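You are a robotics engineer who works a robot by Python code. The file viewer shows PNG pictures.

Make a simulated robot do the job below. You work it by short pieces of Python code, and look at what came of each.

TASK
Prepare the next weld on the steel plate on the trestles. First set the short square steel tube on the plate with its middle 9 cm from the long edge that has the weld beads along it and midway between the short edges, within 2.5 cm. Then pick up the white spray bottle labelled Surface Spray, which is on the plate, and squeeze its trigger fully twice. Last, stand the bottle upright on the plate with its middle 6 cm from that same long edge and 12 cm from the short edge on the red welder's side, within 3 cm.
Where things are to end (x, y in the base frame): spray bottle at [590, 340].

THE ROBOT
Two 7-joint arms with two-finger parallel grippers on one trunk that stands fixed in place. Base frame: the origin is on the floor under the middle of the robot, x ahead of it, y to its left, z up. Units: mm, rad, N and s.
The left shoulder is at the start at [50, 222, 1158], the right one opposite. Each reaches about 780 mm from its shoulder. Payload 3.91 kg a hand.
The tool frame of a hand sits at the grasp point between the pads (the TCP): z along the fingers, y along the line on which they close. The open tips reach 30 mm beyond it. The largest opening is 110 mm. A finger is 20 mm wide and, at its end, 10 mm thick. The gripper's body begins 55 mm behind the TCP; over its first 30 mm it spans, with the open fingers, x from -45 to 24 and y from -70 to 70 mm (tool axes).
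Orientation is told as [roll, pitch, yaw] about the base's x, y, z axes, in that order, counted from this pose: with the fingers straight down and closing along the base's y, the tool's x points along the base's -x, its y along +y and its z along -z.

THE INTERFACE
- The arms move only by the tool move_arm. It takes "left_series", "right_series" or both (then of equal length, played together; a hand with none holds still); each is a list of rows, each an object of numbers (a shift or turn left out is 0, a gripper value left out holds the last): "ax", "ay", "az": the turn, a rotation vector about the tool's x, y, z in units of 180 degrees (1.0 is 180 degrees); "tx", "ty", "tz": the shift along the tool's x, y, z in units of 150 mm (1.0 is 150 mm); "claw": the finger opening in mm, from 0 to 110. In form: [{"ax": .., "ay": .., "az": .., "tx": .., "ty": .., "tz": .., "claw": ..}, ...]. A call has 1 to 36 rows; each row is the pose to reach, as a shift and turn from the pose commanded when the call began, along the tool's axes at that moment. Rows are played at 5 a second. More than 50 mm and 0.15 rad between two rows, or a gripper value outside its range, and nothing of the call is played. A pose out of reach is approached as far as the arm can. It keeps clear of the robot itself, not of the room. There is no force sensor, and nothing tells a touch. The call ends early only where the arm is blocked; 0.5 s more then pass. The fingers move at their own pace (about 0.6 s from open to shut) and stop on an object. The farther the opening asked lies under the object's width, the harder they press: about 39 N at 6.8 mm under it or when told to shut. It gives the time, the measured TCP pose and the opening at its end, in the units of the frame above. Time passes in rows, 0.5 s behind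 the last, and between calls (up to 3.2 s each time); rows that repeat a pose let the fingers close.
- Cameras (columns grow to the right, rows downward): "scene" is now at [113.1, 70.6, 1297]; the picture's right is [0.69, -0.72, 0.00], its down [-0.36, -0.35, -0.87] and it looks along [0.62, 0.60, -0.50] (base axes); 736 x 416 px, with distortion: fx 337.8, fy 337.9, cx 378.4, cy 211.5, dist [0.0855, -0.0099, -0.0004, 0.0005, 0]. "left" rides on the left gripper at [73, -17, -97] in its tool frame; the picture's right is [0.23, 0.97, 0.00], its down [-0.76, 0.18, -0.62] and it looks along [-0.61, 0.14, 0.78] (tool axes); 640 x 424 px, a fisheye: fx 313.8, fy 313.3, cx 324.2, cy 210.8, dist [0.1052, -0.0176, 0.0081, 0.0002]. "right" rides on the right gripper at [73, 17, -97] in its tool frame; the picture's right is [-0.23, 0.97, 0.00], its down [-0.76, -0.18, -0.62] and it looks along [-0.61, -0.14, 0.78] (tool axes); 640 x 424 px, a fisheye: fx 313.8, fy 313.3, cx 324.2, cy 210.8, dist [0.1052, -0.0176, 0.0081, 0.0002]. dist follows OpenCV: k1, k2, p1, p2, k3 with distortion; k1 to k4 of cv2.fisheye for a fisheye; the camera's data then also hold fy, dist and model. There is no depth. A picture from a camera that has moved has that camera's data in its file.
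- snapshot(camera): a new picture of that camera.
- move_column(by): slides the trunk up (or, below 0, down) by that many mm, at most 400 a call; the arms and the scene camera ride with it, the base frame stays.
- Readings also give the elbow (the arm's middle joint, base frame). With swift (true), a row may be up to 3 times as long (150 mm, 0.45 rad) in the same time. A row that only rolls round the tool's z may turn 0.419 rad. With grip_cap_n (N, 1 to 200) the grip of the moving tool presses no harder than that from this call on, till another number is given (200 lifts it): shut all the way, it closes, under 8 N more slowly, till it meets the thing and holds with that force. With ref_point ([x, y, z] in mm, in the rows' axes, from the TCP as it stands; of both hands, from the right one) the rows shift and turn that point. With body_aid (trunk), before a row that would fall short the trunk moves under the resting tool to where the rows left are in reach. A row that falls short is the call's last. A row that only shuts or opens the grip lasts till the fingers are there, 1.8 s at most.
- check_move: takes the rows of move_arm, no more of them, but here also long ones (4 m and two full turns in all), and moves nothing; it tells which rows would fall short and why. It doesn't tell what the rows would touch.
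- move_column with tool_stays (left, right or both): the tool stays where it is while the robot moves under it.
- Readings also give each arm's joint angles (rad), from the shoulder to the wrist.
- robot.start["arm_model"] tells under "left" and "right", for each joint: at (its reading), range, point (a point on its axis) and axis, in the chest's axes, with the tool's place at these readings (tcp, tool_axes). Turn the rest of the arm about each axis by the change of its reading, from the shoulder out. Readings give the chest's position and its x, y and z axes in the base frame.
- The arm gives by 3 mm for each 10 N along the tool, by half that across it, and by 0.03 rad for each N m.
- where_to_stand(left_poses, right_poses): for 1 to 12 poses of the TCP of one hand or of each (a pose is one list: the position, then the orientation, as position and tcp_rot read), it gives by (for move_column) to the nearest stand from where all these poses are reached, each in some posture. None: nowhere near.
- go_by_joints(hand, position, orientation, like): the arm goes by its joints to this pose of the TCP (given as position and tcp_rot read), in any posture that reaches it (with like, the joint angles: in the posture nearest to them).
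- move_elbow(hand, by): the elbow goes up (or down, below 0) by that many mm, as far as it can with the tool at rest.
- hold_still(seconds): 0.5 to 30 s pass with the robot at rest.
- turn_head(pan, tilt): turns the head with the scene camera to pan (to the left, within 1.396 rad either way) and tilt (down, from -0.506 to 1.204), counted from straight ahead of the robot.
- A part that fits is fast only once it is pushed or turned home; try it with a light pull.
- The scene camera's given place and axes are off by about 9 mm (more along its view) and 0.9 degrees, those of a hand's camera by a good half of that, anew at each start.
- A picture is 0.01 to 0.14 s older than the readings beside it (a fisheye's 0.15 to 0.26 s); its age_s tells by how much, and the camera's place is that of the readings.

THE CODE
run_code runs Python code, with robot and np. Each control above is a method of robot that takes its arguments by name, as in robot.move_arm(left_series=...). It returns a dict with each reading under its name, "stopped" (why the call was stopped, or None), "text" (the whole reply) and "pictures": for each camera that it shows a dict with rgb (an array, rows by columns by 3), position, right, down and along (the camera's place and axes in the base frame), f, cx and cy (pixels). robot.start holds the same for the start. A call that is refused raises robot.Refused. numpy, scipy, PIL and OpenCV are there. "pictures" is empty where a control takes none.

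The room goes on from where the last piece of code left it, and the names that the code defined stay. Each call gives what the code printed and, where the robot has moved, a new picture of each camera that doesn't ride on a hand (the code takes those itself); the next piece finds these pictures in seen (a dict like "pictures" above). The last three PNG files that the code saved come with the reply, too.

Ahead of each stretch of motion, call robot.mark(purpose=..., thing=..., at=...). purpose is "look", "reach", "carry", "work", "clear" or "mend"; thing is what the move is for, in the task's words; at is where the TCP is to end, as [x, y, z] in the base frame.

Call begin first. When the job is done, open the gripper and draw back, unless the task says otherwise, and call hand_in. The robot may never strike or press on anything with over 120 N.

Request:
begin()

```text
The code runs in /workdir/runs/start0.
time_s: 0.0
left_position: [352.2, 375.4, 1108.5]
left_tcp_rot: [-0.001, 0.001, 0.001]
left_gripper_width: 110.1
left_joint angles: [-0.101, 2.059, 0.265, 1.929, 2.075, -1.531, 0.44]
left_elbow: [85.7, 484.5, 1300.2]
right_position: [402.4, 5.5, 1154.9]
right_tcp_rot: [0.001, -0.001, -0.001]
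right_gripper_width: 110.0
right_joint angles: [2.059, 0.208, -1.573, 1.478, -1.101, 1.707, -1.838]
right_elbow: [307.0, -262.2, 1295.4]
trunk travel left (down, up): [-400.0, 82.0]
chest position: [0.2, 0.7, 1157.6]
chest axes: [[1.0, 0.0, 0.0], [0.0, 1.0, 0.0], [0.0, 0.0, 1.0]]
head pan, tilt: [0.768, 0.52]
at 0 s; pictures: scene
```

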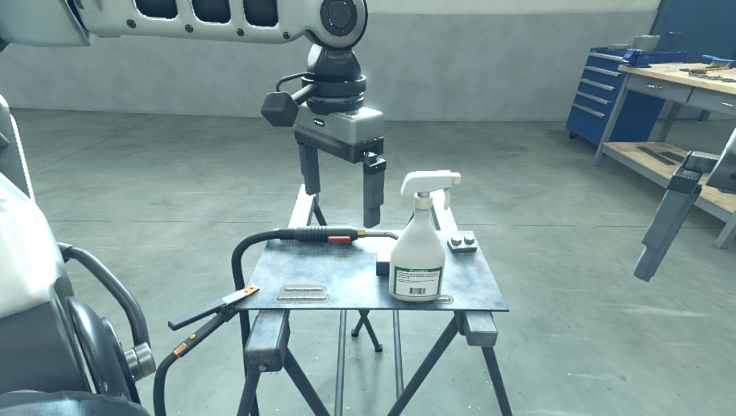

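```python
import numpy as np, cv2, json
from PIL import Image
st=robot.start
print({k:v for k,v in st.items() if k not in('pictures','text')})
P={}
for c in ['scene','left','right']:
    r=robot.snapshot(camera=c)
    p=r['pictures'][c]
    P[c]=p
    print(c,{k:v for k,v in p.items() if k!='rgb'})
    im=Image.fromarray(p['rgb']); im=im.resize((im.width*2,im.height*2),Image.LANCZOS); im.save(f'{c}0.png')
```

```text
{'stopped': None, 'time_s': 0.0, 'left_position': [352.2, 375.4, 1108.5], 'left_tcp_rot': [-0.001, 0.001, 0.001], 'left_gripper_width': 110.1, 'left_joint angles': [-0.101, 2.059, 0.265, 1.929, 2.075, -1.531, 0.44], 'left_elbow': [85.7, 484.5, 1300.2], 'right_position': [402.4, 5.5, 1154.9], 'right_tcp_rot': [0.001, -0.001, -0.001], 'right_gripper_width': 110.0, 'right_joint angles': [2.059, 0.208, -1.573, 1.478, -1.101, 1.707, -1.838], 'right_elbow': [307.0, -262.2, 1295.4], 'trunk travel left (down, up)': [-400.0, 82.0], 'chest position': [0.2, 0.7, 1157.6], 'chest axes': [[1.0, 0.0, 0.0], [0.0, 1.0, 0.0], [0.0, 0.0, 1.0]], 'head pan, tilt': [0.768, 0.52], 'arm_model': {'left': {'at': [-0.1014, 2.05914, 0.26494, 1.92894, 2.07572, -1.53048, 0.44035], 'range': [[-1.15192, 2.96706], [-0.40143, 2.56563], [-2.56563, 2.56563], [0.03491, 2.51327], [-2.86234, 2.86234], [-2.00713, 2.00713], [-3.00197, 3.00197]], 'point': [[50.0, 157.8, 0.0], [50.0, 222.2, 0.0], [54.2, 301.1, 41.7], [83.8, 482.6, 141.6], [174.9, 459.1, 147.6], [352.1, 376.0, 139.8], [352.1, 376.0, 84.8]], 'axis': [[0.0, -1.0, 0.0], [0.9949, 0.0, -0.1012], [-0.0475, -0.8831, -0.4668], [0.1743, 0.4528, -0.8744], [-0.9045, 0.4246, 0.0396], [-0.4249, -0.9052, -0.0002], [-0.0007, 0.0001, 1.0]], 'slides': [False, False, False, False, False, False, False], 'tcp': [352.2, 376.0, -50.2], 'tool_axes': [[-1.0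, -0.0014, -0.0007], [-0.0014, 1.0, -0.0001], [0.0007, -0.0001, -1.0]]}, 'right': {'at': [2.05879, 0.20717, -1.57237, 1.47794, -1.10183, 1.70746, -1.83731], 'range': [[-1.15192, 2.96706], [-0.40143, 2.56563], [-2.56563, 2.56563], [0.03491, 2.51327], [-2.86234, 2.86234], [-2.00713, 2.00713], [-3.00197, 3.00197]], 'point': [[50.0, -157.8, 0.0], [50.0, -222.2, 0.0], [127.2, -240.6, 41.0], [310.9, -263.9, 138.5], [351.9, -181.7, 160.1], [403.1, 5.4, 186.9], [403.2, 5.4, 131.9]], 'axis': [[0.0, -1.0, 0.0], [0.4689, 0.0, -0.8832], [0.8644, -0.2056, 0.4589], [-0.4686, 0.0016, 0.8834], [0.2617, 0.9554, 0.1371], [-0.9645, 0.2643, -0.0005], [0.0007, 0.0006, -1.0]], 'slides': [False, False, False, False, False, False, False], 'tcp': [403.3, 5.5, -3.1], 'tool_axes': [[-1.0, 0.0009, -0.0007], [0.0009, 1.0, 0.0006], [0.0007, 0.0006, -1.0]]}}}
scene {'position': array([ 113.1,   70.6, 1297. ]), 'right': array([ 0.6942, -0.7198,  0.    ]), 'down': array([-0.3581, -0.3454, -0.8675]), 'along': array([ 0.6244,  0.6022, -0.4975]), 'f': 337.8, 'cx': 378.4, 'cy': 211.5, 'fy': 337.9, 'dist': array([ 0.0855, -0.0099, -0.0004,  0.0005,  0.    ]), 'model': 'radial', 'age_s': 0.023}
left {'position': array([ 278.5,  358.1, 1205.6]), 'right': array([-2.295e-01,  9.733e-01, -1.000e-04]), 'down': array([0.7612, 0.1795, 0.6231]), 'along': array([ 0.6066,  0.1429, -0.7821]), 'f': 313.8, 'cx': 324.2, 'cy': 210.8, 'fy': 313.3, 'dist': array([ 0.1052, -0.0176,  0.0081,  0.0002]), 'model': 'fisheye', 'age_s': 0.217}
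right {'position': array([ 330.1,   22.4, 1252.2]), 'right': array([0.2293, 0.9733, 0.0011]), 'down': array([ 0.7598, -0.1796,  0.6249]), 'along': array([ 0.6084, -0.1424, -0.7807]), 'f': 313.8, 'cx': 324.2, 'cy': 210.8, 'fy': 313.3, 'dist': array([ 0.1052, -0.0176,  0.0081,  0.0002]), 'model': 'fisheye', 'age_s': 0.219}
at 0 s; pictures: scene0.png, left0.png, right0.png
```

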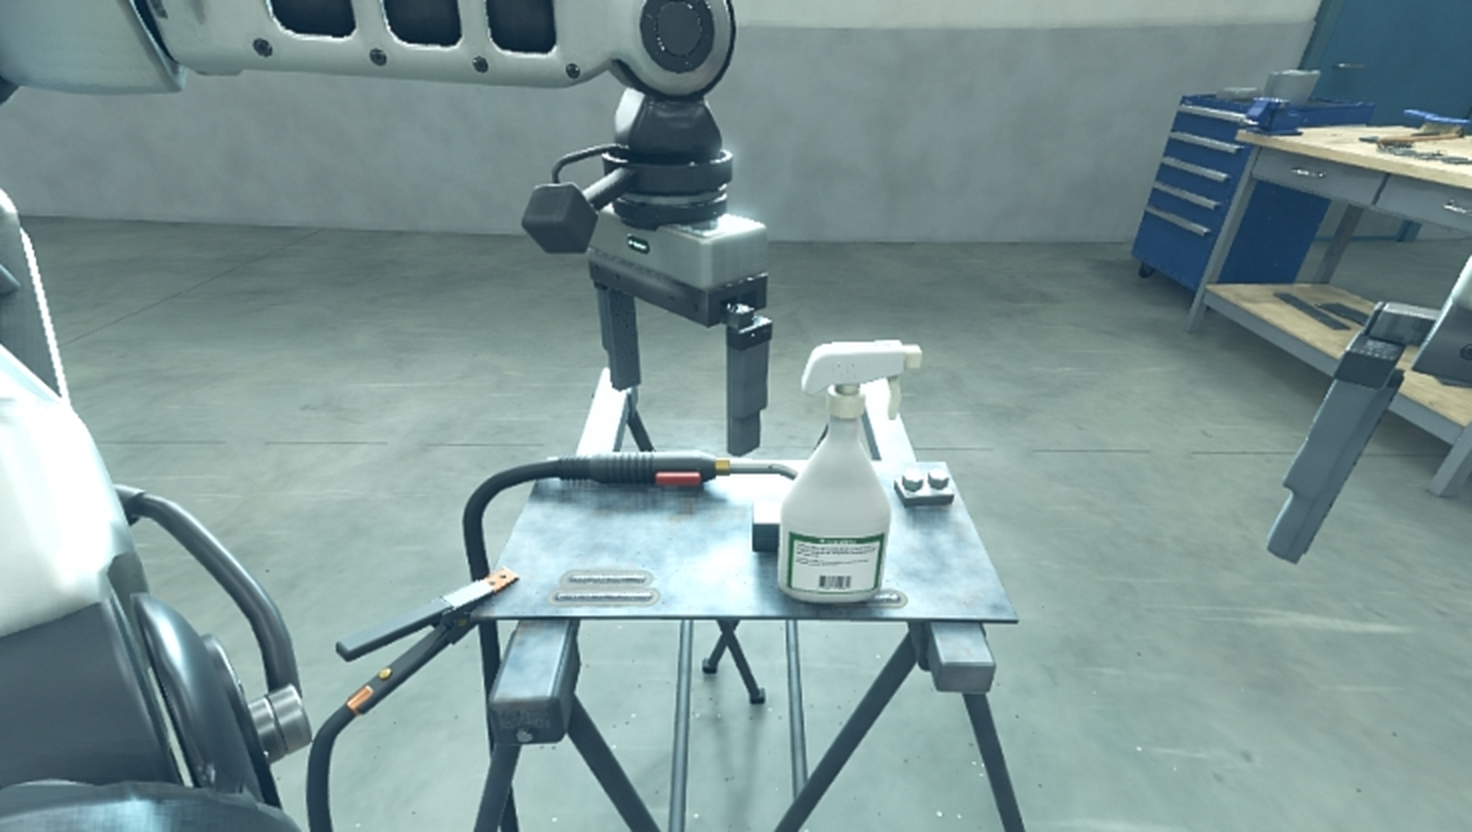

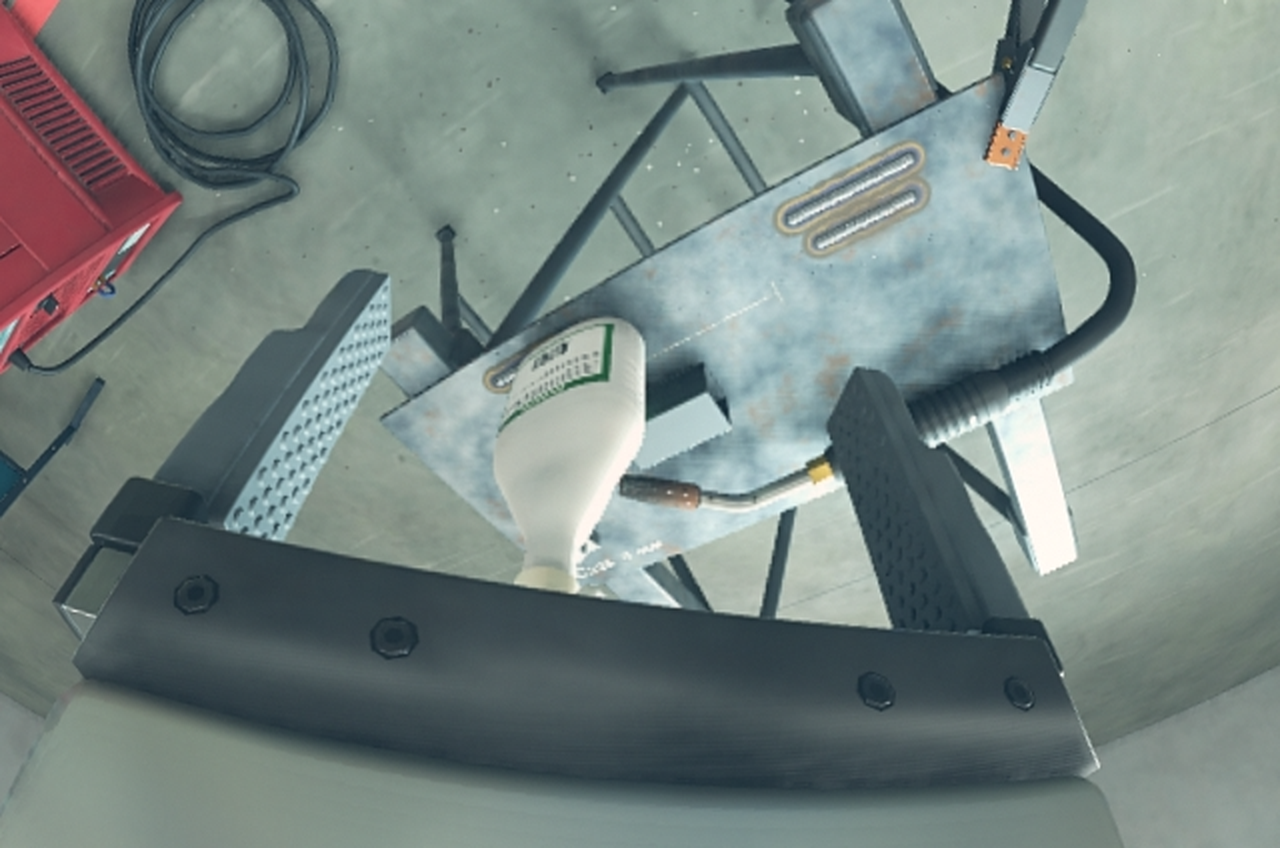

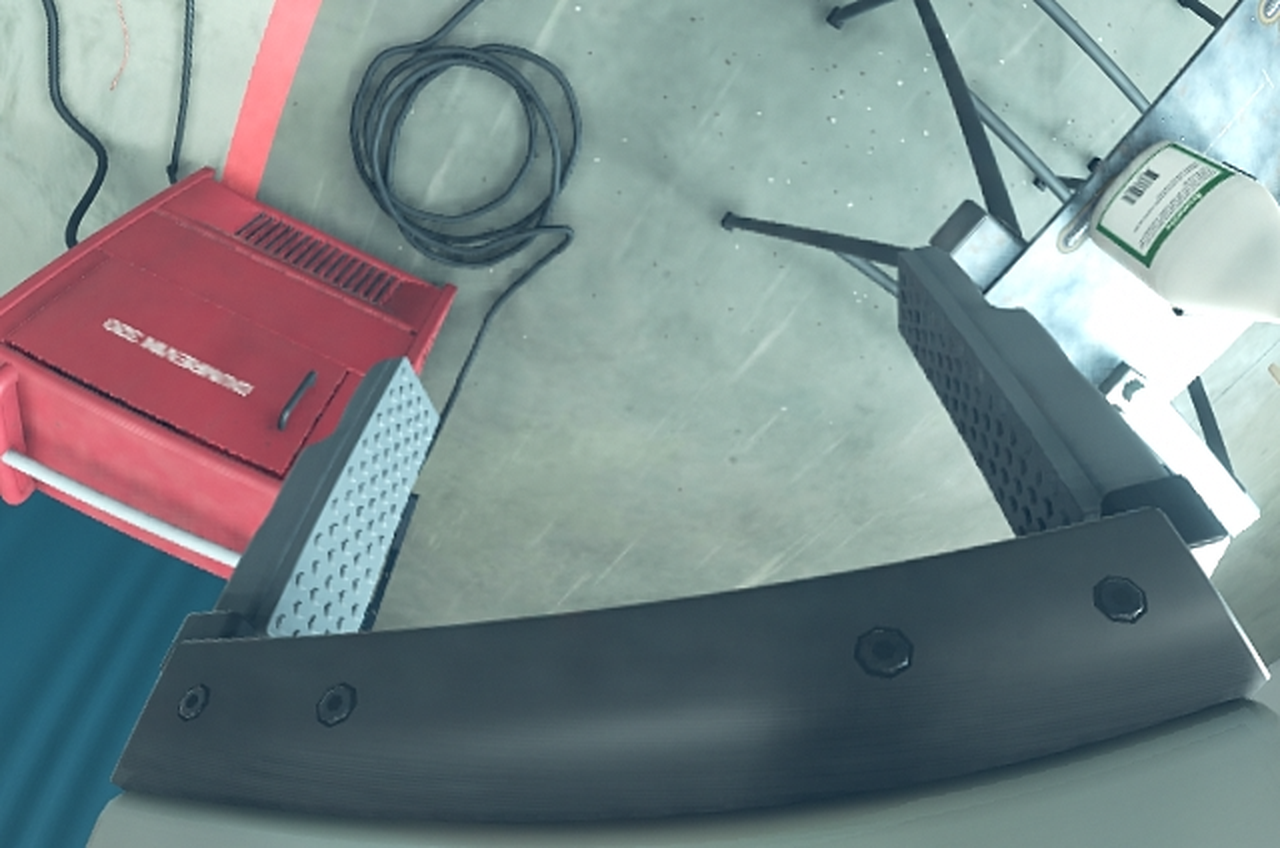

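```python
from scipy.spatial.transform import Rotation as Rot
def K(p): return np.array([[p['f'],0,p['cx']],[0,p['fy'],p['cy']],[0,0,1.]])
def Rc(p): return np.array([p['right'],p['down'],p['along']]).T
def ray(p,u,v):
    pt=np.array([[[u,v]]],float)
    if p['model']=='fisheye': n=cv2.fisheye.undistortPoints(pt,K(p),np.array(p['dist'],float))[0,0]
    else: n=cv2.undistortPoints(pt,K(p),np.array(p['dist'],float))[0,0]
    d=Rc(p)@np.array([n[0],n[1],1.]); return np.array(p['position'],float),d/np.linalg.norm(d)
def proj(p,X):
    X=np.atleast_2d(np.array(X,float)); Xc=(X-p['position'])@Rc(p)
    if p['model']=='fisheye': uv=cv2.fisheye.projectPoints(Xc[None],np.zeros(3),np.zeros(3),K(p),np.array(p['dist'],float))[0][0]
    else: uv=cv2.projectPoints(Xc,np.zeros(3),np.zeros(3),K(p),np.array(p['dist'],float))[0][:,0]
    return uv
def onz(p,u,v,z):
    o,d=ray(p,u,v); return o+d*(z-o[2])/d[2]
def tri(*obs):
    A=np.zeros((3,3));b=np.zeros(3);rs=[]
    for p,u,v in obs:
        o,d=ray(p,u,v);M=np.eye(3)-np.outer(d,d);A+=M;b+=M@o;rs.append((o,d))
    X=np.linalg.solve(A,b)
    return X.round(1),[round(float(np.linalg.norm(np.cross(X-o,d))),1) for o,d in rs]
def crop(p,x0,y0,x1,y1,s,name,grid=10,pts=None):
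    from PIL import ImageDraw
    im=Image.fromarray(p['rgb']).crop((x0,y0,x1,y1)).resize(((x1-x0)*s,(y1-y0)*s),Image.BICUBIC)
    d=ImageDraw.Draw(im)
    if grid:
        for x in range((x0//grid+1)*grid,x1,grid):
            X=(x-x0+.5)*s; d.line([(X,0),(X,8)],fill=(255,255,0)); d.text((X+2,8),str(x),fill=(255,255,0))
        for y in range((y0//grid+1)*grid,y1,grid):
            Y=(y-y0+.5)*s; d.line([(0,Y),(8,Y)],fill=(255,255,0)); d.text((10,Y-5),str(y),fill=(255,255,0))
    if pts is not None:
        for u,v in pts:
            X=(u-x0+.5)*s;Y=(v-y0+.5)*s; d.ellipse([X-2,Y-2,X+2,Y+2],fill=(255,0,0))
    im.save(name)
S,L,Rr=P['scene'],P['left'],P['right']
crop(S,360,160,520,320,7,'a.png')
crop(L,180,130,400,310,6,'b.png')
crop(Rr,480,40,640,230,6,'c.png')
print('corner near right',tri((S,508.5,310),(L,190.5,209)))
print('bead tip',tri((S,276.5,298),(L,457,78)))
print('bead tip2',tri((S,326.5,298),(L,392,111)))
```

```text
corner near right (array([616.6, 217.8, 823. ]), [3.6, 3.6])
bead tip (array([326. , 535.7, 837.3]), [4.1, 4.1])
bead tip2 (array([390.9, 472.5, 833.9]), [2.2, 2.2])
at 0 s; pictures: a.png, b.png, c.png
```

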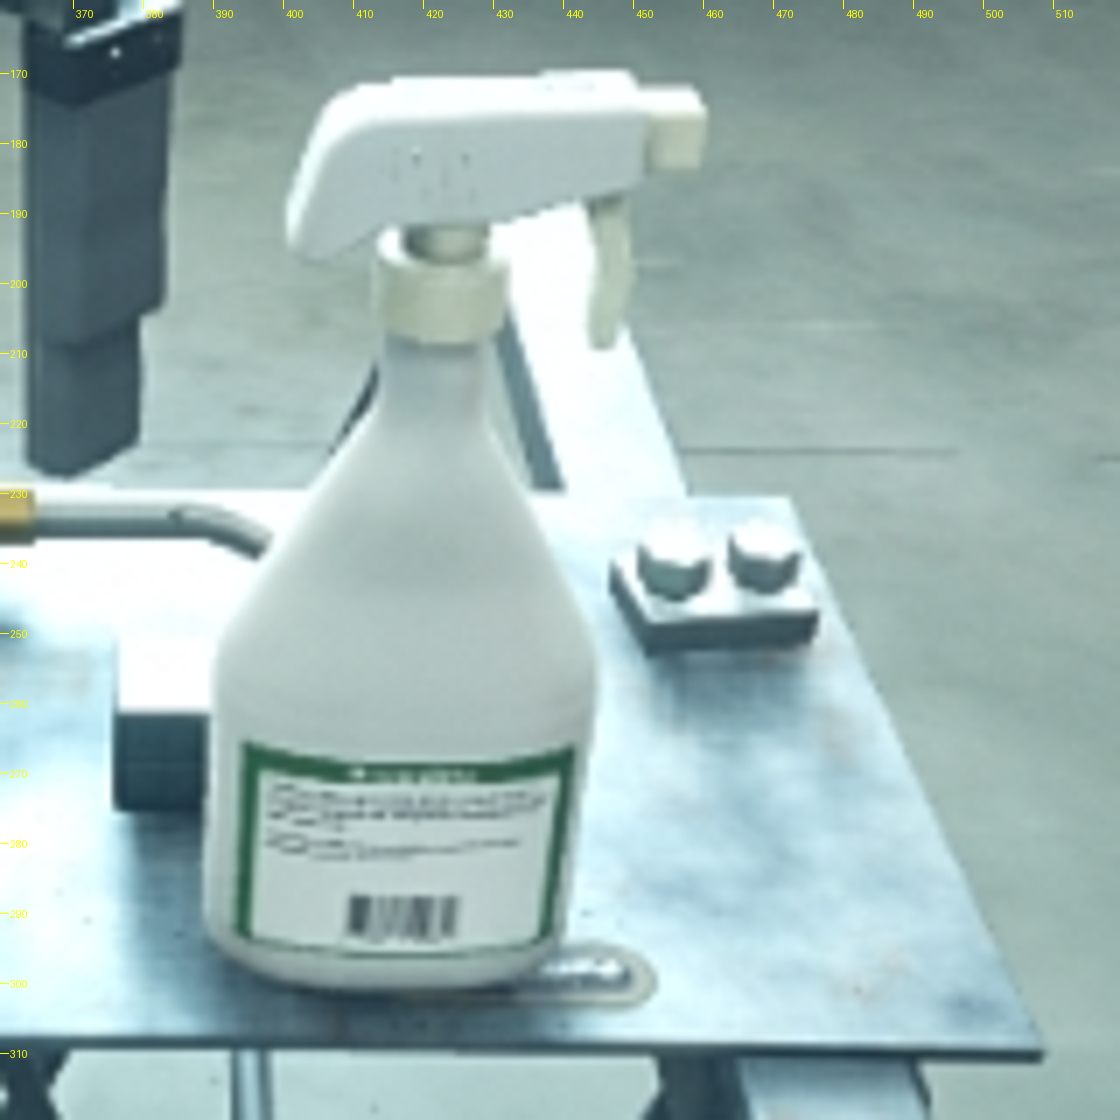

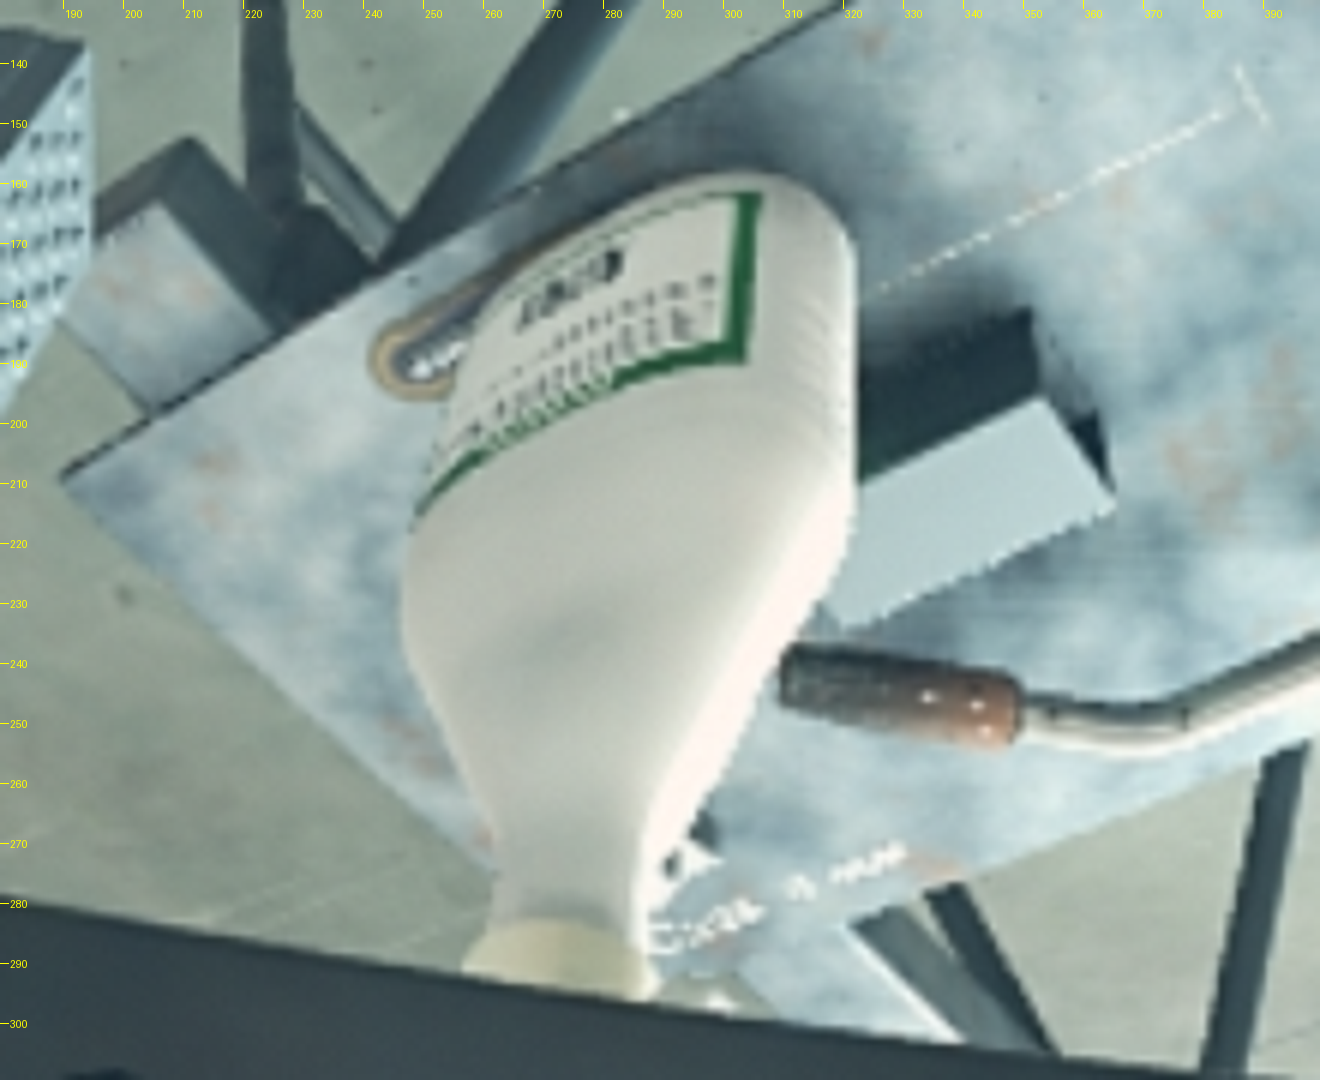

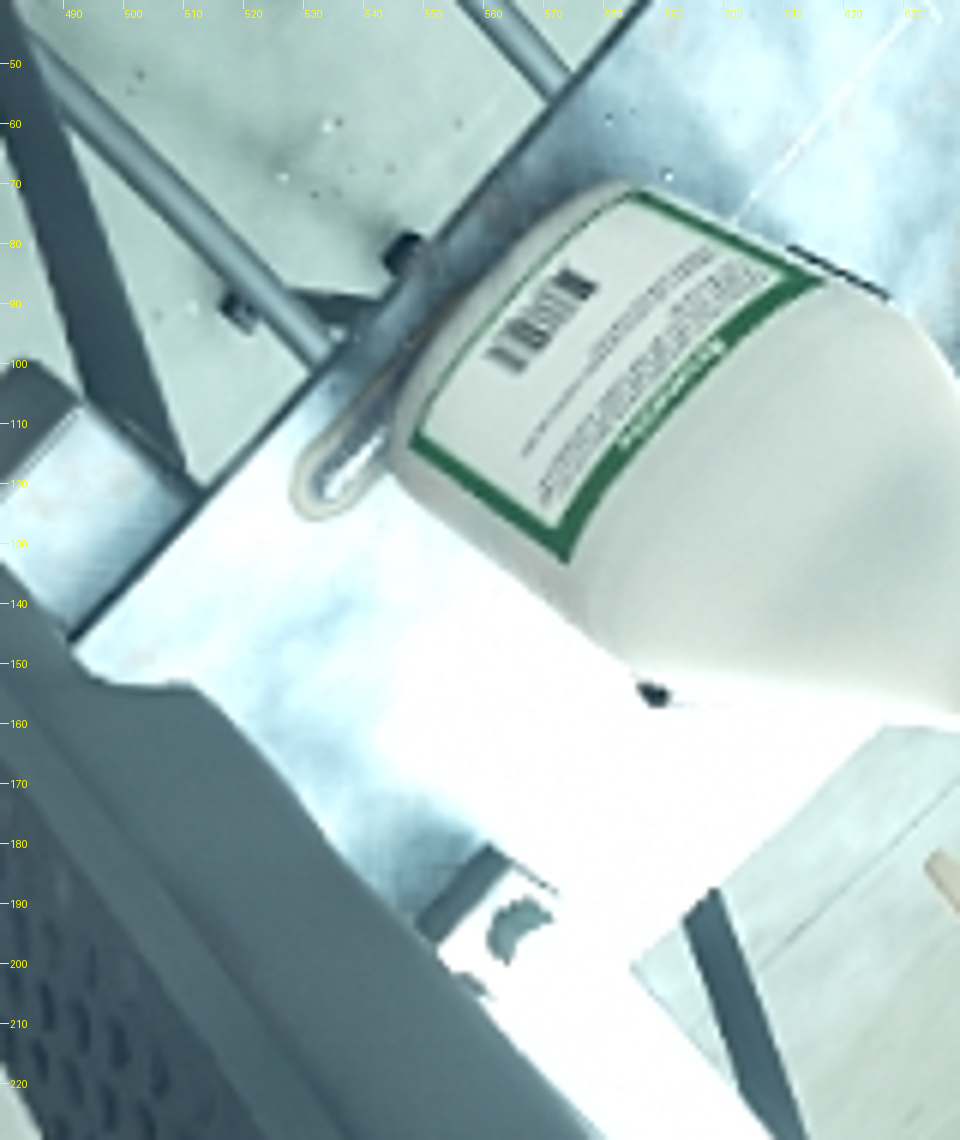

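```python
crop(S,220,210,400,330,7,'a.png')
crop(L,370,20,570,210,6,'b.png')
print('TL',tri((S,394.3,265.5),(L,303.8,190),(Rr,616.5,86.5)))
print('BL',tri((S,393.8,293.7),(L,306.3,161.7),(Rr,585,71)))
print('TR',tri((S,441.8,266),(L,248.5,216),(Rr,573.7,133.3)))
print('BR',tri((S,438.7,293.5),(Rr,547.5,113)))
print('bead',tri((S,448.5,298),(L,248,191),(Rr,533,121.5)))
print('tube top near-left',tri((S,376,261.3),(L,353.3,195.7)))
print('tube bot near-left',tri((S,376,275.3),(L,351,181)))
print('far right corner',tri((S,472.2,230.7),(Rr,585,200)))
```

```text
TL (array([481.9, 383.2, 908.7]), [2.4, 2.1, 0.7])
BL (array([482.4, 383.1, 840.9]), [2.4, 2.8, 0.9])
TR (array([543.1, 323.3, 905.4]), [1.8, 1.8, 2.6])
BR (array([547.3, 327.7, 832.8]), [0.2, 0.2])
bead (array([561.6, 309.5, 824.4]), [3.9, 2.1, 2.0])
tube top near-left (array([503.3, 451.5, 869.4]), [2.0, 2.0])
tube bot near-left (array([503.4, 451.2, 833.3]), [2.4, 2.4])
far right corner (array([611.3, 313.4, 962.6]), [7.4, 7.4])
at 0 s; pictures: a.png, b.png
```

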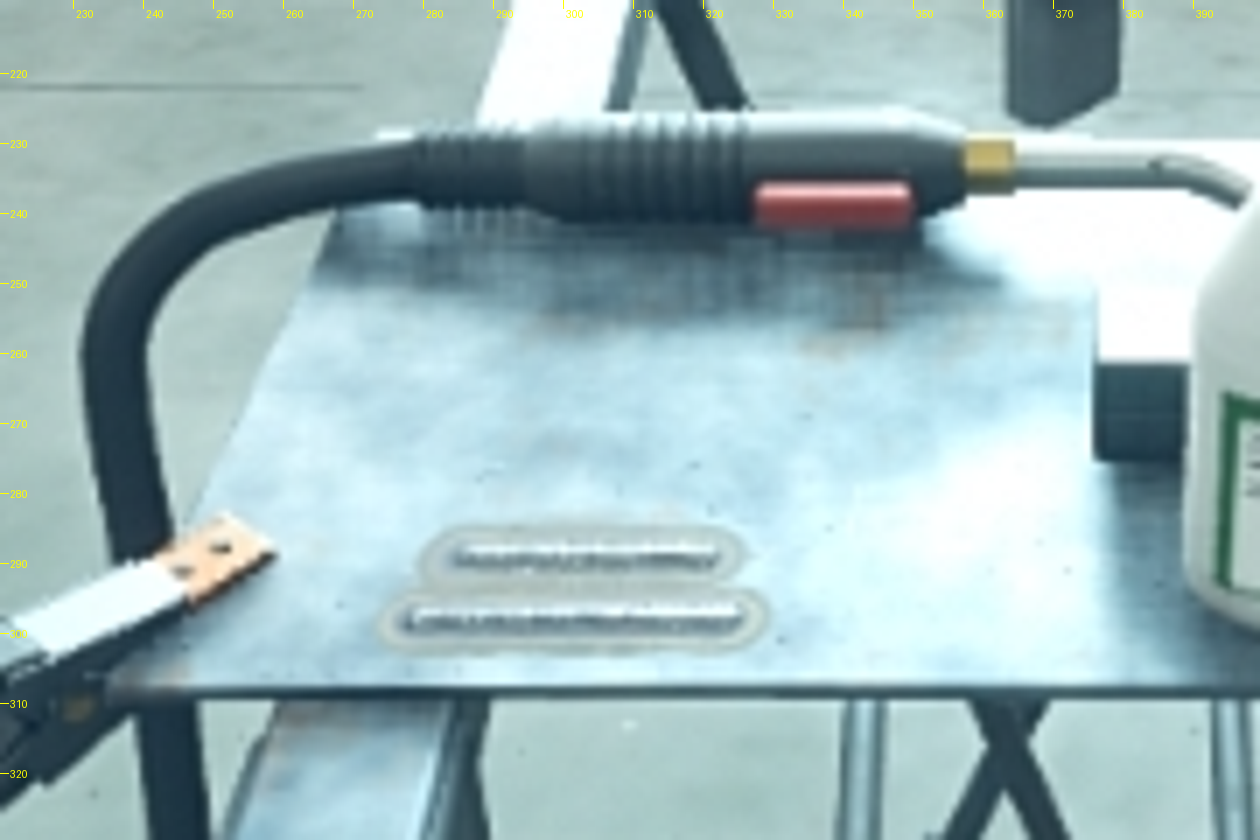

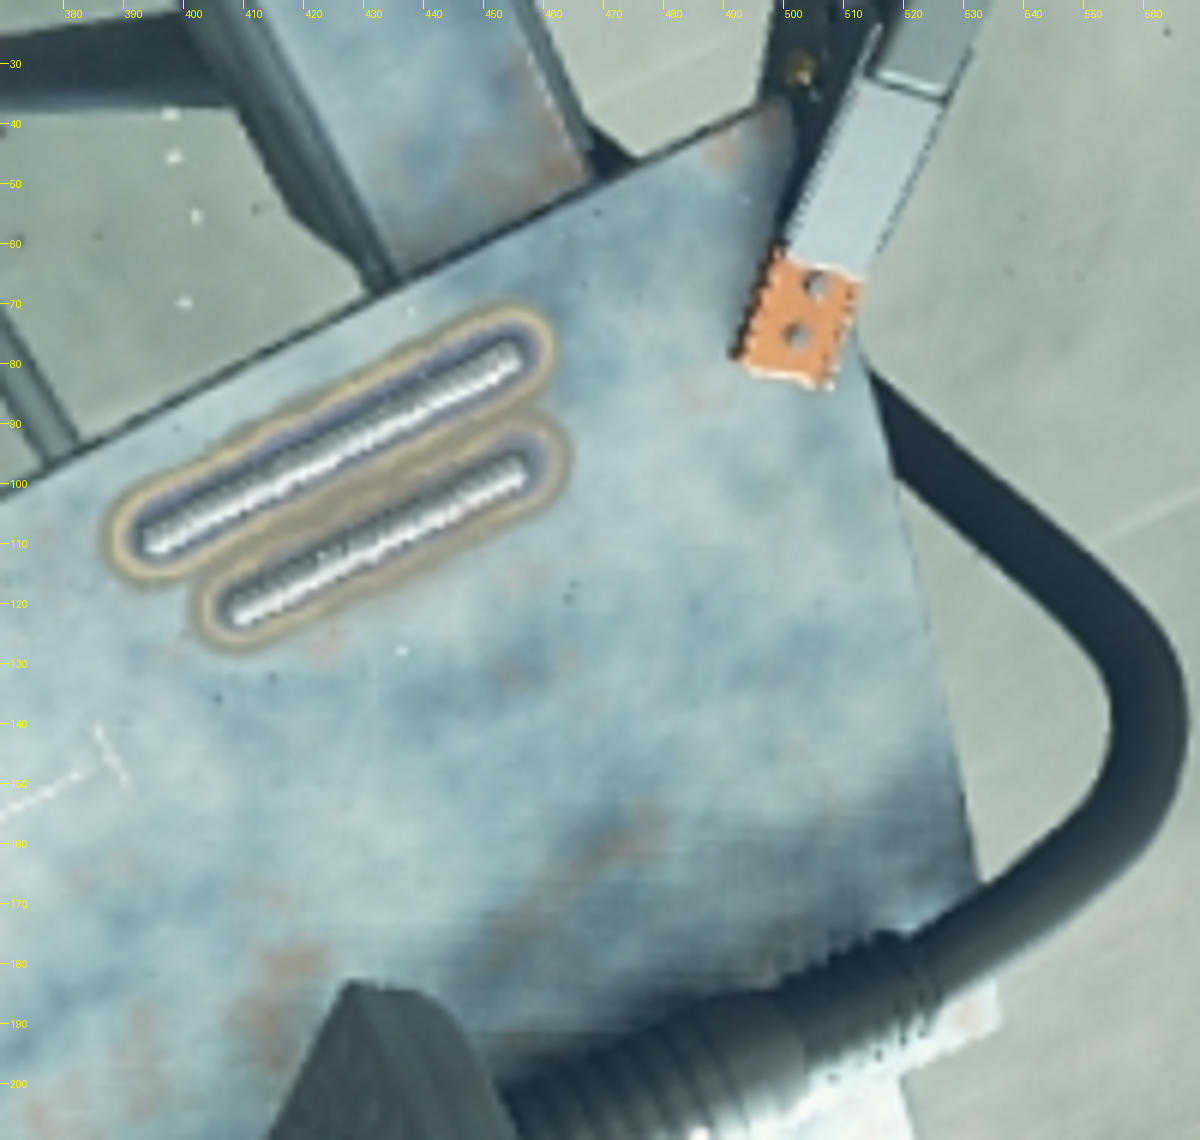

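```python
from scipy.optimize import least_squares
def adj(p,d):
    q=dict(p); R0=Rc(p); U,_,Vt=np.linalg.svd(R0); R0=U@Vt
    R1=R0@Rot.from_rotvec(d[3:]).as_matrix()
    q['position']=np.array(p['position'])+R0@d[:3]; q['right'],q['down'],q['along']=R1.T
    return q
IM={'S':(S,0),'L':(L,1),'R':(Rr,2)}
free={ # name:(on plate?, obs)
'TL':(0,{'S':(394.3,265.5),'L':(303.8,190),'R':(616.5,86.5)}),
'BL':(0,{'S':(393.8,293.7),'L':(306.3,161.7),'R':(585,71)}),
'TR':(0,{'S':(441.8,266),'L':(248.5,216),'R':(573.7,133.3)}),
'BR':(0,{'S':(438.7,293.5),'R':(547.5,113)}),
'bead':(1,{'S':(453.3,298.7),'L':(242.3,193.5),'R':(529.3,124.5)}),
'b1l':(1,{'S':(273.7,298.5),'L':(461.5,75)}),
'b1r':(1,{'S':(329.3,298.3),'L':(387,112)}),
'b2l':(1,{'S':(279.5,289.7),'L':(464.2,93.5)}),
'b2r':(1,{'S':(326,289.3),'L':(401.5,124)}),
'tt':(0,{'S':(376,261.3),'L':(353.3,195.7)}),
'tb':(1,{'S':(376,275.3),'L':(351,181)}),
'rv1':(0,{'S':(251,287.7),'L':(502.3,75.2)}),
'rv2':(0,{'S':(245.5,291),'L':(505.7,66.8)}),
'bolt':(0,{'S':(230.7,310.5),'L':(503,31)}),
}
corn={(0,0):{'S':(508.6,309.6),'L':(189.8,209.6)},(1,0):{'S':(234,307.5),'L':(499.5,35.5)},(1,1):{'S':(273.5,228.2),'L':(536.3,190.5)},(0,1):{'S':(472.2,230.7)}}
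edges=[('R',(492,147),0),('R',(540,96.5),0),('R',(587,41.5),0),('R',(626,161),1),('R',(594,192.5),1),('L',(340,277.3),1),('L',(387,256),1)]
names=list(free)
def plate(x):
    c=np.array([x[0],x[1],x[2]]);a=x[3];u=np.array([np.cos(a),np.sin(a),0]);v=np.array([np.sin(a),-np.cos(a),0]);return c,u,v,x[4],x[5]
def res(x):
    ds=x[:18].reshape(3,6); C={k:adj(p,ds[i]) for k,(p,i) in IM.items()}
    c,u,v,Ln,W=plate(x[18:24]); X=x[24:].reshape(-1,3); r=[]
    r+=list(ds[0]/np.array([5,5,8,.009,.009,.009]))
    for i in(1,2): r+=list(ds[i]/np.array([3,3,4,.005,.005,.005]))
    for n,Xi in zip(names,X):
        for k,uv in free[n][1].items(): r+=list((proj(C[k],Xi)[0]-uv)/.6)
        if free[n][0]: r.append((Xi[2]-c[2])/.5)
    for (i,j),o in corn.items():
        for k,uv in o.items(): r+=list((proj(C[k],c+u*Ln*i+v*W*j)[0]-uv)/.6)
    for k,uv,j in edges:
        r.append(((onz(C[k],*uv,c[2])-c)@v-j*W)/2)
    return np.array(r)
x0=np.r_[np.zeros(18),616,218,830,np.radians(134),500,300,np.concatenate([tri(*[(IM[k][0],*uv) for k,uv in free[n][1].items()])[0] for n in names])]
sol=least_squares(res,x0,x_scale='jac')
x=sol.x; print(sol.cost,x[:18].reshape(3,6).round(3),x[18:24].round(3))
cov=np.linalg.inv(sol.jac.T@sol.jac); print(np.sqrt(np.diag(cov))[18:24])
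for n,Xi in zip(names,x[24:].reshape(-1,3)): print(n,Xi.round(1))
c0,u0,v0,Ln,W=plate(x[18:24]); print('bottle goal',c0+120*u0+60*v0,'tube goal',c0+Ln/2*u0+90*v0)
print(res(x).round(1))
```

```text
22.27171194607102 [[ 2.417e+00  1.494e+00 -7.834e+00  1.000e-03  0.000e+00 -1.700e-02]
 [ 2.160e-01  4.400e-01 -5.510e+00  2.000e-03  2.000e-03  3.000e-03]
 [ 2.012e+00 -6.080e-01  5.469e+00  1.000e-03 -4.000e-03  1.000e-03]] [621.867 213.06  822.197   2.355 512.35  271.698]
[5.92775865e+00 2.84073533e+00 6.56162306e+00 4.42840112e-03
 7.46908086e+00 4.11142555e+00]
TL [486.6 383.3 902.9]
BL [486.9 383.1 834.2]
TR [546.8 321.4 901.8]
BR [544.6 318.6 839.3]
bead [569.5 299.2 822.3]
b1l [322.9 547.5 822.1]
b1r [397.4 470.9 822.2]
b2l [344.1 561.5 822.1]
b2r [408.4 495.4 822.2]
tt [511.6 455.4 858.8]
tb [511.2 454.6 822.2]
rv1 [304.2 598.4 828.4]
rv2 [292.8 598.3 827.6]
bolt [253.3 578.9 819.2]
bottle goal [579.60222193 340.39267619 822.19698401] tube goal [504.67476495 457.99152831 822.19698401]
[ 0.5  0.3 -1.   0.1  0.  -1.9  0.1  0.1 -1.4  0.3  0.3  0.7  0.7 -0.2
  1.4  0.3 -0.8  0.2  0.7 -0.   0.2 -1.   0.5  0.7 -0.4 -0.3 -0.1 -1.
  0.1  1.  -0.5  1.3 -0.2  2.7 -0.5 -1.9  0.1  0.3  0.2  0.1  0.5  0.5
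  0.6 -0.6  0.2  0.6  0.2 -0.2 -0.5 -0.2 -0.2 -0.1 -0.4  0.2 -0.2  0.2
  0.   0.  -0.9 -0.2 -0.4 -0.2 -0.3  0.1 -0.2  0.2  0.   0.4 -0.3  0.2
 -0.3  0.3 -0.4  0.1 -0.3 -0.  -0.3 -0.  -0.2  0.1 -0.3 -0.1 -0.2  0.1
 -0.5 -0.1 -0.3  0.2  0.2 -0.8 -0.5 -0.5  0.9  1.   0.6  0.3  0.2  0.9
  0.8  0.4 -0.5 -0.8 -0.5  0.5 -0.1  0.   0.9  1.5 -1.5]
at 0 s; pictures: none, as the robot has not moved
```

```python
ds=x[:18].reshape(3,6).copy()
Sa,La,Ra=adj(S,ds[0]),adj(L,ds[1]),adj(Rr,ds[2])
def pl(X): X=np.array(X)-c0; return np.array([X@u0,X@v0,X[2]]).round(1)
def W_(a,b,h): return c0+a*u0+b*v0+np.array([0,0,h])
zp=c0[2]
for uv in [(353.3,195.7),(365.3,214),(320,234.5)]: print('tube',pl(onz(La,*uv,858.8)))
print('tube far-left S',pl(onz(Sa,376,250.5,858.8)))
for uv in [(310,242),(349,248),(375,249)]: print('torch',pl(onz(La,*uv,zp+15)))
for n,Xi in zip(names,x[24:].reshape(-1,3)): print(n,pl(Xi))
print('collar',[ (pl(t[0]),t[1]) for t in [tri((Sa,422,208.7),(La,274,282.5))]])
print('chalk',pl(onz(La,388,146,zp)),pl(onz(La,325,178,zp)))
def onv(p,u,v,b):
    o,d=ray(p,u,v); return o+d*(b-(o-c0)@v0)/(d@v0)
for b in (50,):
  for n,uv in dict(headback=(400.5,192),headbackbot=(403,196.5),nozzle=(460,178),top=(430,173),trigtop=(446.5,188),trigmidfront=(450,200),trigtip=(445.5,209),trigtipfront=(448,208),collarL=(413,202),collarR=(432,202),neckL=(414,214),neckR=(429.3,214),shL=(390,256),shR=(444.7,256),botL=(388.5,290),botR=(440.3,290)).items():
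    print(n,pl(onv(Sa,*uv,b)))
print('base front',pl(onz(Sa,415,301.3,zp)),'base side L',pl(onz(La,316,162,zp+6)))
```

```text
tube [249.2  93.2  36.6]
tube [248.5 131.1  36.6]
tube [171.3 130.5  36.6]
tube far-left S [249.8 130.1  36.6]
torch [137.5 152.9  15. ]
torch [185.4 199.5  15. ]
torch [221.7 225.5  15. ]
TL [216.   24.4  80.7]
BL [215.7  24.5  12. ]
TR [129.7  23.3  79.6]
BR [129.3  19.8  17.1]
bead [98.  23.8  0.1]
b1l [447.9  24.5  -0. ]
b1r [341.1  23.2   0. ]
b2l [ 4.428e+02  4.940e+01 -1.000e-01]
b2r [350.7  48.3   0. ]
tt [249.5  93.   36.6]
tb [249.2  92.3  -0. ]
rv1 [497.1  47.2   6.2]
rv2 [505.2  39.1   5.4]
bolt [519.3  -2.6  -3. ]
collar [(array([172.2,  43.7, 189.8]), [0.8, 0.8])]
chalk [320.8  68.7   0. ] [219.1  67.9   0. ]
headback [210.1  50.  219.4]
headbackbot [205.4  50.  210.8]
nozzle [112.2  50.  246.3]
top [162.9  50.  254.9]
trigtop [132.5  50.  227.7]
trigmidfront [123.8  50.  204.7]
trigtip [129.5  50.  186.8]
trigtipfront [125.3  50.  188.9]
collarL [187.4  50.  200.3]
collarR [154.4  50.  200.6]
neckL [184.1  50.  176.1]
neckR [157.   50.  176.4]
shL [223.8  50.   82.9]
shR [119.5  50.   84.1]
botL [224.2  50.   -2.8]
botR [119.2  50.   -1.5]
base front [174.1  16.5   0. ] base side L [224.4  35.5   6. ]
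at 0 s; pictures: none, as the robot has not moved
```

```python
from scipy.spatial.transform import Slerp
R0=np.diag([-1.,1,-1]); Z=np.array([0,0,1.])
def rpy2R(r): return Rot.from_euler('xyz',r).as_matrix()@R0
def R2rpy(R): return Rot.from_matrix(R@R0.T).as_euler('xyz')
cmd={h:(np.array(st[h+'_position'],float),rpy2R(st[h+'_tcp_rot'])) for h in('left','right')}
claw={'left':110.,'right':110.}
def lean(th,yaw=0):
    t=np.radians(th); Rz=Rot.from_euler('z',yaw,degrees=True).as_matrix()
    u,v=Rz@u0,Rz@v0
    return np.array([u*np.cos(t)-Z*np.sin(t),v,-u*np.sin(t)-Z*np.cos(t)]).T
def rows(h,poses):
    p0,Rb=cmd[h]; out=[]
    for p,R,c in poses:
        t=Rb.T@(p-p0)/150; a=Rot.from_matrix(Rb.T@R).as_rotvec()/np.pi
        r=dict(tx=float(t[0]),ty=float(t[1]),tz=float(t[2]),ax=float(a[0]),ay=float(a[1]),az=float(a[2]))
        if c is not None: r['claw']=float(c)
        out.append(r)
    return out
def ease(n):
    s=np.arange(1,n+1)/n; return .5-.5*np.cos(np.pi*s)
def curve(pts,Ra,Rb,n,c=None,rspan=(0,1)):
    # Bezier through control points, eased; orientation slerped over rspan of the way
    pts=np.array(pts,float); sl=Slerp([0,1],Rot.from_matrix([Ra,Rb])); out=[]
    for s in ease(n):
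        q=pts.copy()
        while len(q)>1: q=q[:-1]*(1-s)+q[1:]*s
        k=np.clip((s-rspan[0])/(rspan[1]-rspan[0]),0,1)
        out.append((q[0],sl(k).as_matrix(),c))
    return out
def steps(h,poses):
    p,R=cmd[h]; a=b=0
    for q,Q,_ in poses:
        a=max(a,np.linalg.norm(q-p)); b=max(b,Rot.from_matrix(R.T@Q).magnitude()); p,R=q,Q
    return round(a,1),round(b,3)
last=None
def go(left=None,right=None,**kw):
    global last
    a={}
    if left: a['left_series']=rows('left',left)
    if right: a['right_series']=rows('right',right)
    r=robot.move_arm(**a,**kw); last=r
    for h,ps in(('left',left),('right',right)):
        if ps:
            cmd[h]=(ps[-1][0].copy(),ps[-1][1].copy())
            e=np.array(r[h+'_position'])-cmd[h][0]
            print(h,'at',r[h+'_position'],'plate',pl(r[h+'_position']),'err',e.round(1),'rot err',round(Rot.from_matrix(cmd[h][1].T@rpy2R(r[h+'_tcp_rot'])).magnitude(),4),'w',r[h+'_gripper_width'],'q',r[h+'_joint angles'],'elbow',r[h+'_elbow'])
    print('stopped',r['stopped'],'t',r['time_s'],'chest',r.get('chest position'))
    return r
def chk(left=None,right=None):
    a={}
    if left: a['left_series']=rows('left',left)
    if right: a['right_series']=rows('right',right)
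    print(robot.check_move(**a)['text'])
Rt=lean(35); Tg=W_(247,112,35); Tpre=Tg-Rt[:,2]*95
path=curve([cmd['left'][0],Tpre-Rt[:,2]*60,Tpre],cmd['left'][1],Rt,12,c=64)
print(steps('left',path))
Rb=lean(65)
chk(left=path+[(Tg,Rt,None),(W_(295,92,36),Rt,None),(W_(340,80,120),Rt,None),(W_(280,50,100),Rb,None),(W_(187,50,70),Rb,None),(np.array([440,320,960.]),lean(65,40),None),(W_(135,60,70),lean(65,15),None)])
# hand camera housing size from the scene picture
Rl=cmd['left'][1]; pL=cmd['left'][0]
pts=[pL+Rl@np.array(t) for t in [(73,-17,-97),(73+.61*30,-17-.14*30,-97-.78*30),(0,0,0),(0,-55,30),(0,55,30),(24,-70,-55),(-45,-70,-55),(24,70,-55),(0,0,-190)]]
crop(S,240,0,420,240,5,'a.png',pts=proj(Sa,pts))
```

```text
(np.float64(39.8), 0.128)
left hand would fall short: row 13, 14, 16, 17, 18, 19 (row 13: joint 1, 5 at its end (1 is at the shoulder); short by 57.0 mm and 0.0 rad; another posture of the arm reaches the last pose; with body_aid the robot looks for a place from which the rows are in reach)
at 0 s; pictures: scene, a.png
```

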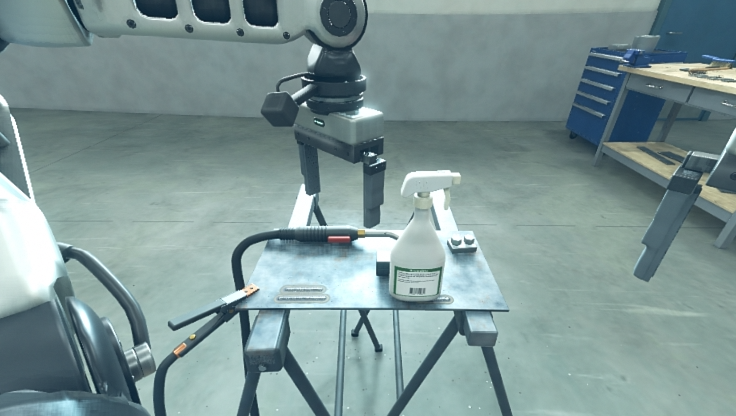

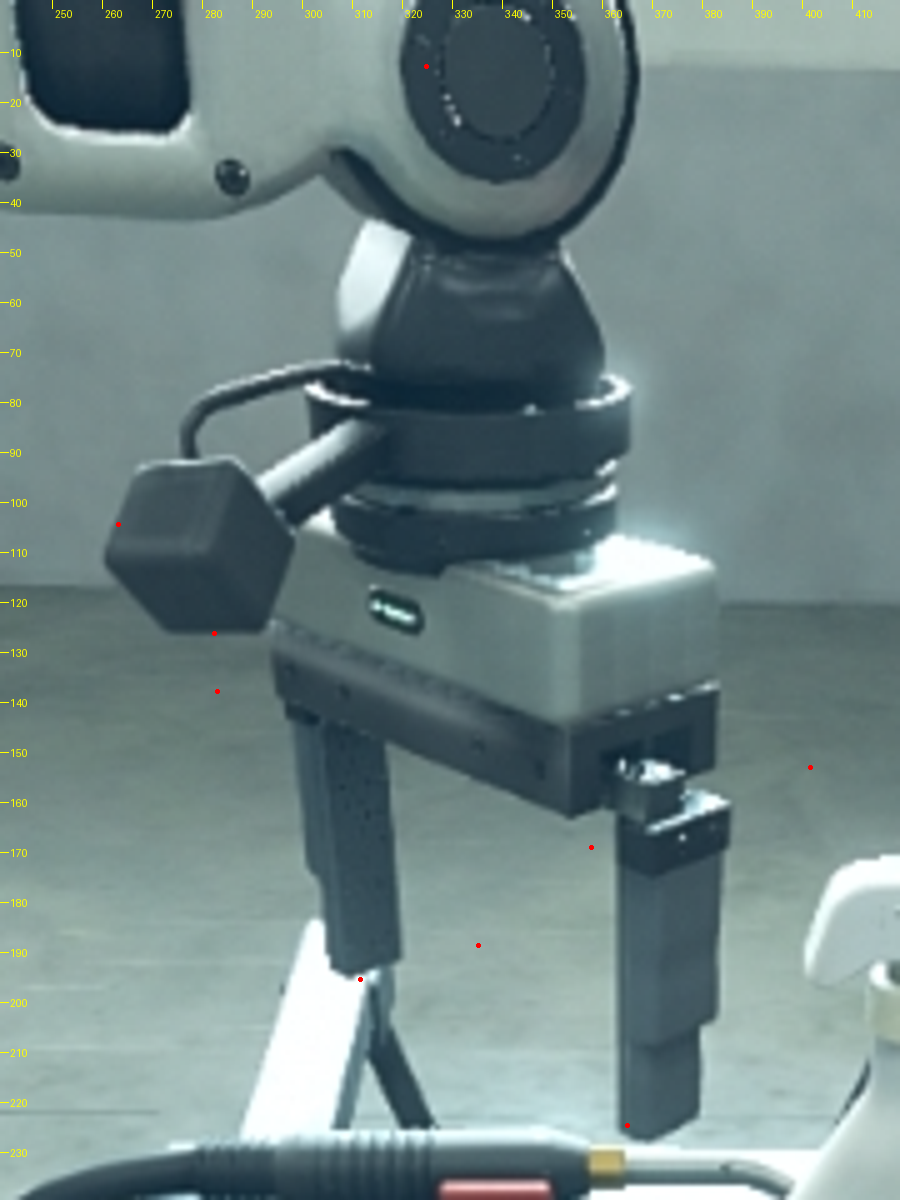

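```python
AM=st['arm_model']
def fk(h,q,full=False):
    m=AM[h]; R=np.eye(3); t=np.zeros(3); pts=[]
    for i in range(7):
        a=np.array(m['axis'][i]);a=a/np.linalg.norm(a);p=np.array(m['point'][i])
        pts.append(R@p+t)
        Ri=Rot.from_rotvec(a*(q[i]-m['at'][i])).as_matrix()
        t=R@(p-Ri@p)+t; R=R@Ri
    U,_,Vt=np.linalg.svd(np.array(m['tool_axes']).T)
    out=(R@np.array(m['tcp'])+t,R@U@Vt)
    return out+(pts,) if full else out
CH=np.array([0.2,0.7,1157.6])
def ik(h,p,R,q0,ch=CH,w=0.02):
    rg=np.array(AM[h]['range']); q0=np.clip(q0,rg[:,0]+1e-3,rg[:,1]-1e-3)
    def f(q):
        a,B=fk(h,q); return np.r_[(a+ch-p)/10,Rot.from_matrix(R.T@B).as_rotvec()*20,w*(q-q0)]
    s=least_squares(f,q0,bounds=(rg[:,0],rg[:,1]),max_nfev=60)
    return s.x,np.linalg.norm(s.fun[:6])
def sols(h,p,R,ch=CH,n=24,seed=0):
    rg=np.array(AM[h]['range']); g=np.random.default_rng(seed); out=[]
    for i in range(n):
        q,e=ik(h,p,R,g.uniform(rg[:,0],rg[:,1]),ch)
        if e<.05: out.append((round(float(np.min(np.minimum(q-rg[:,0],rg[:,1]-q))),2),q.round(2),(fk(h,q,True)[2][3]+ch).round()))
    return sorted(out,key=lambda t:-t[0])
np.set_printoptions(suppress=True,linewidth=170)
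flip=np.diag([-1.,-1,1])
for nm,p,R in [('tube',Tg,Rt),('bottle',W_(187,50,70),Rb),('bottle camup',W_(187,50,70),Rb@flip)]:
    print(nm)
    for s in sols('left',p,R): print('  ',*s)
```

```text
tube
   0.97 [ 1.01  1.12 -1.2   1.   -1.11  1.01  1.97] [ 177.  483. 1086.]
   0.67 [ 0.61  0.88 -0.26  1.    1.41 -1.33 -1.12] [ 177.  450. 1011.]
   0.61 [ 0.6   0.83 -0.14  1.    1.3  -1.39 -1.13] [ 181.  440. 1000.]
   0.59 [ 0.59  0.8  -0.09  1.   -1.88  1.42  2.  ] [183. 435. 996.]
   0.53 [ 0.59  0.74  0.03  1.    1.14 -1.48 -1.16] [189. 423. 986.]
   0.43 [ 0.61  0.63  0.23  1.    0.94 -1.58 -1.22] [202. 401. 973.]
   0.42 [ 0.61  0.62  0.24  1.   -2.21  1.58  1.92] [203. 400. 972.]
   0.41 [1.33 0.16 1.75 1.   2.25 1.6  1.09] [ 331.  291. 1085.]
   0.3 [ 1.61  0.29  2.26  1.   -1.45 -1.31 -2.17] [ 331.  324. 1156.]
   0.18 [ 1.67  1.05 -2.38  1.   -0.34  0.8   1.67] [ 210.  475. 1159.]
   0.0 [ 1.74  1.   -2.57  1.   -0.16  0.78  1.58] [ 220.  468. 1170.]
   0.0 [ 1.74  0.43  2.57  1.   -1.8  -1.12 -2.16] [ 315.  358. 1187.]
bottle
   1.19 [ 0.89  1.25 -1.3   1.32 -0.29  0.66  1.44] [ 140.  499. 1091.]
   0.9 [ 0.26  0.77  0.04  1.32  1.74 -1.1  -1.2 ] [124. 431. 957.]
   0.89 [ 0.26  0.76  0.05  1.32  1.73 -1.11 -1.2 ] [125. 430. 956.]
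   0.77 [ 0.28  0.64  0.2   1.32 -1.58  1.24  1.96] [135. 404. 936.]
   0.75 [ 0.29  0.62  0.22  1.32 -1.6   1.26  1.95] [137. 400. 934.]
   0.61 [ 0.33  0.5   0.37  1.32  1.38 -1.39 -1.2 ] [152. 372. 920.]
   0.59 [ 0.34  0.47  0.4   1.32  1.34 -1.42 -1.21] [156. 365. 918.]
   0.56 [ 0.36  0.45  0.43  1.32 -1.83  1.45  1.93] [160. 359. 916.]
   0.33 [ 1.56  1.2  -2.23  1.32  0.31  0.66  1.06] [ 171.  495. 1144.]
   0.13 [ 1.69  0.25  2.44  1.32 -1.13 -1.58 -2.51] [ 335.  309. 1175.]
   0.0 [ 1.75  1.12 -2.57  1.32  0.59  0.71  0.89] [ 190.  486. 1167.]
   0.0 [ 1.75  0.34  2.57  1.32 -1.27 -1.48 -2.55] [ 326.  332. 1192.]
   0.0 [ 1.54  1.21 -2.2   1.32 -2.86 -0.66 -2.06] [ 170.  496. 1142.]
   0.0 [ 1.54  1.21 -2.2   1.32 -2.86 -0.66 -2.06] [ 170.  496. 1142.]
   0.0 [ 1.54  1.21 -2.2   1.32 -2.86 -0.66 -2.06] [ 170.  496. 1142.]
   0.0 [ 1.75  1.12 -2.57  1.32 -2.55 -0.71 -2.25] [ 191.  486. 1167.]
   0.0 [ 1.54  1.21 -2.2   1.32 -2.86 -0.66 -2.06] [ 170.  496. 1142.]
bottle camup
   1.19 [ 0.49  1.16 -0.69  1.32 -0.7   0.74 -1.46] [ 125.  490. 1048.]
   1.19 [ 0.58  1.19 -0.86  1.32 -0.58  0.71 -1.52] [ 129.  494. 1062.]
   1.19 [ 0.49  1.16 -0.7   1.32 -0.7   0.74 -1.46] [ 125.  490. 1049.]
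   1.19 [ 0.84  1.25 -1.23  1.32 -0.33  0.66 -1.67] [ 139.  499. 1087.]
   1.1 [ 0.29  0.97 -0.26  1.32 -1.09  0.91 -1.28] [118. 466. 999.]
   0.82 [ 1.22  1.26 -1.75  1.32 -0.02  0.64 -1.87] [ 153.  500. 1116.]
   0.81 [ 0.27  0.68  0.15  1.32 -1.52  1.2  -1.19] [131. 413. 942.]
   0.72 [ 0.29  0.6   0.25  1.32 -1.63  1.29 -1.19] [139. 395. 930.]
   0.64 [ 0.32  0.52  0.35  1.32 -1.74  1.37 -1.2 ] [149. 376. 922.]
   0.55 [ 1.41  1.24 -2.02  1.32  0.15  0.64 -1.98] [ 162.  498. 1131.]
   0.3 [ 0.52  0.21  0.76  1.32  0.94 -1.71  1.8 ] [206. 300. 915.]
   0.23 [ 1.52  0.1   2.17  1.32  2.32  1.78 -2.38] [ 344.  268. 1130.]
   0.1 [ 0.75  0.04  1.11  1.32 -2.63  1.9  -1.57] [259. 254. 947.]
   0.0 [ 0.88 -0.01  1.29  1.32 -2.86  1.96 -1.71] [284. 240. 972.]
   0.0 [ 1.75  0.34  2.57  1.32  1.87  1.48 -2.55] [ 326.  332. 1192.]
at 0 s; pictures: none, as the robot has not moved
```

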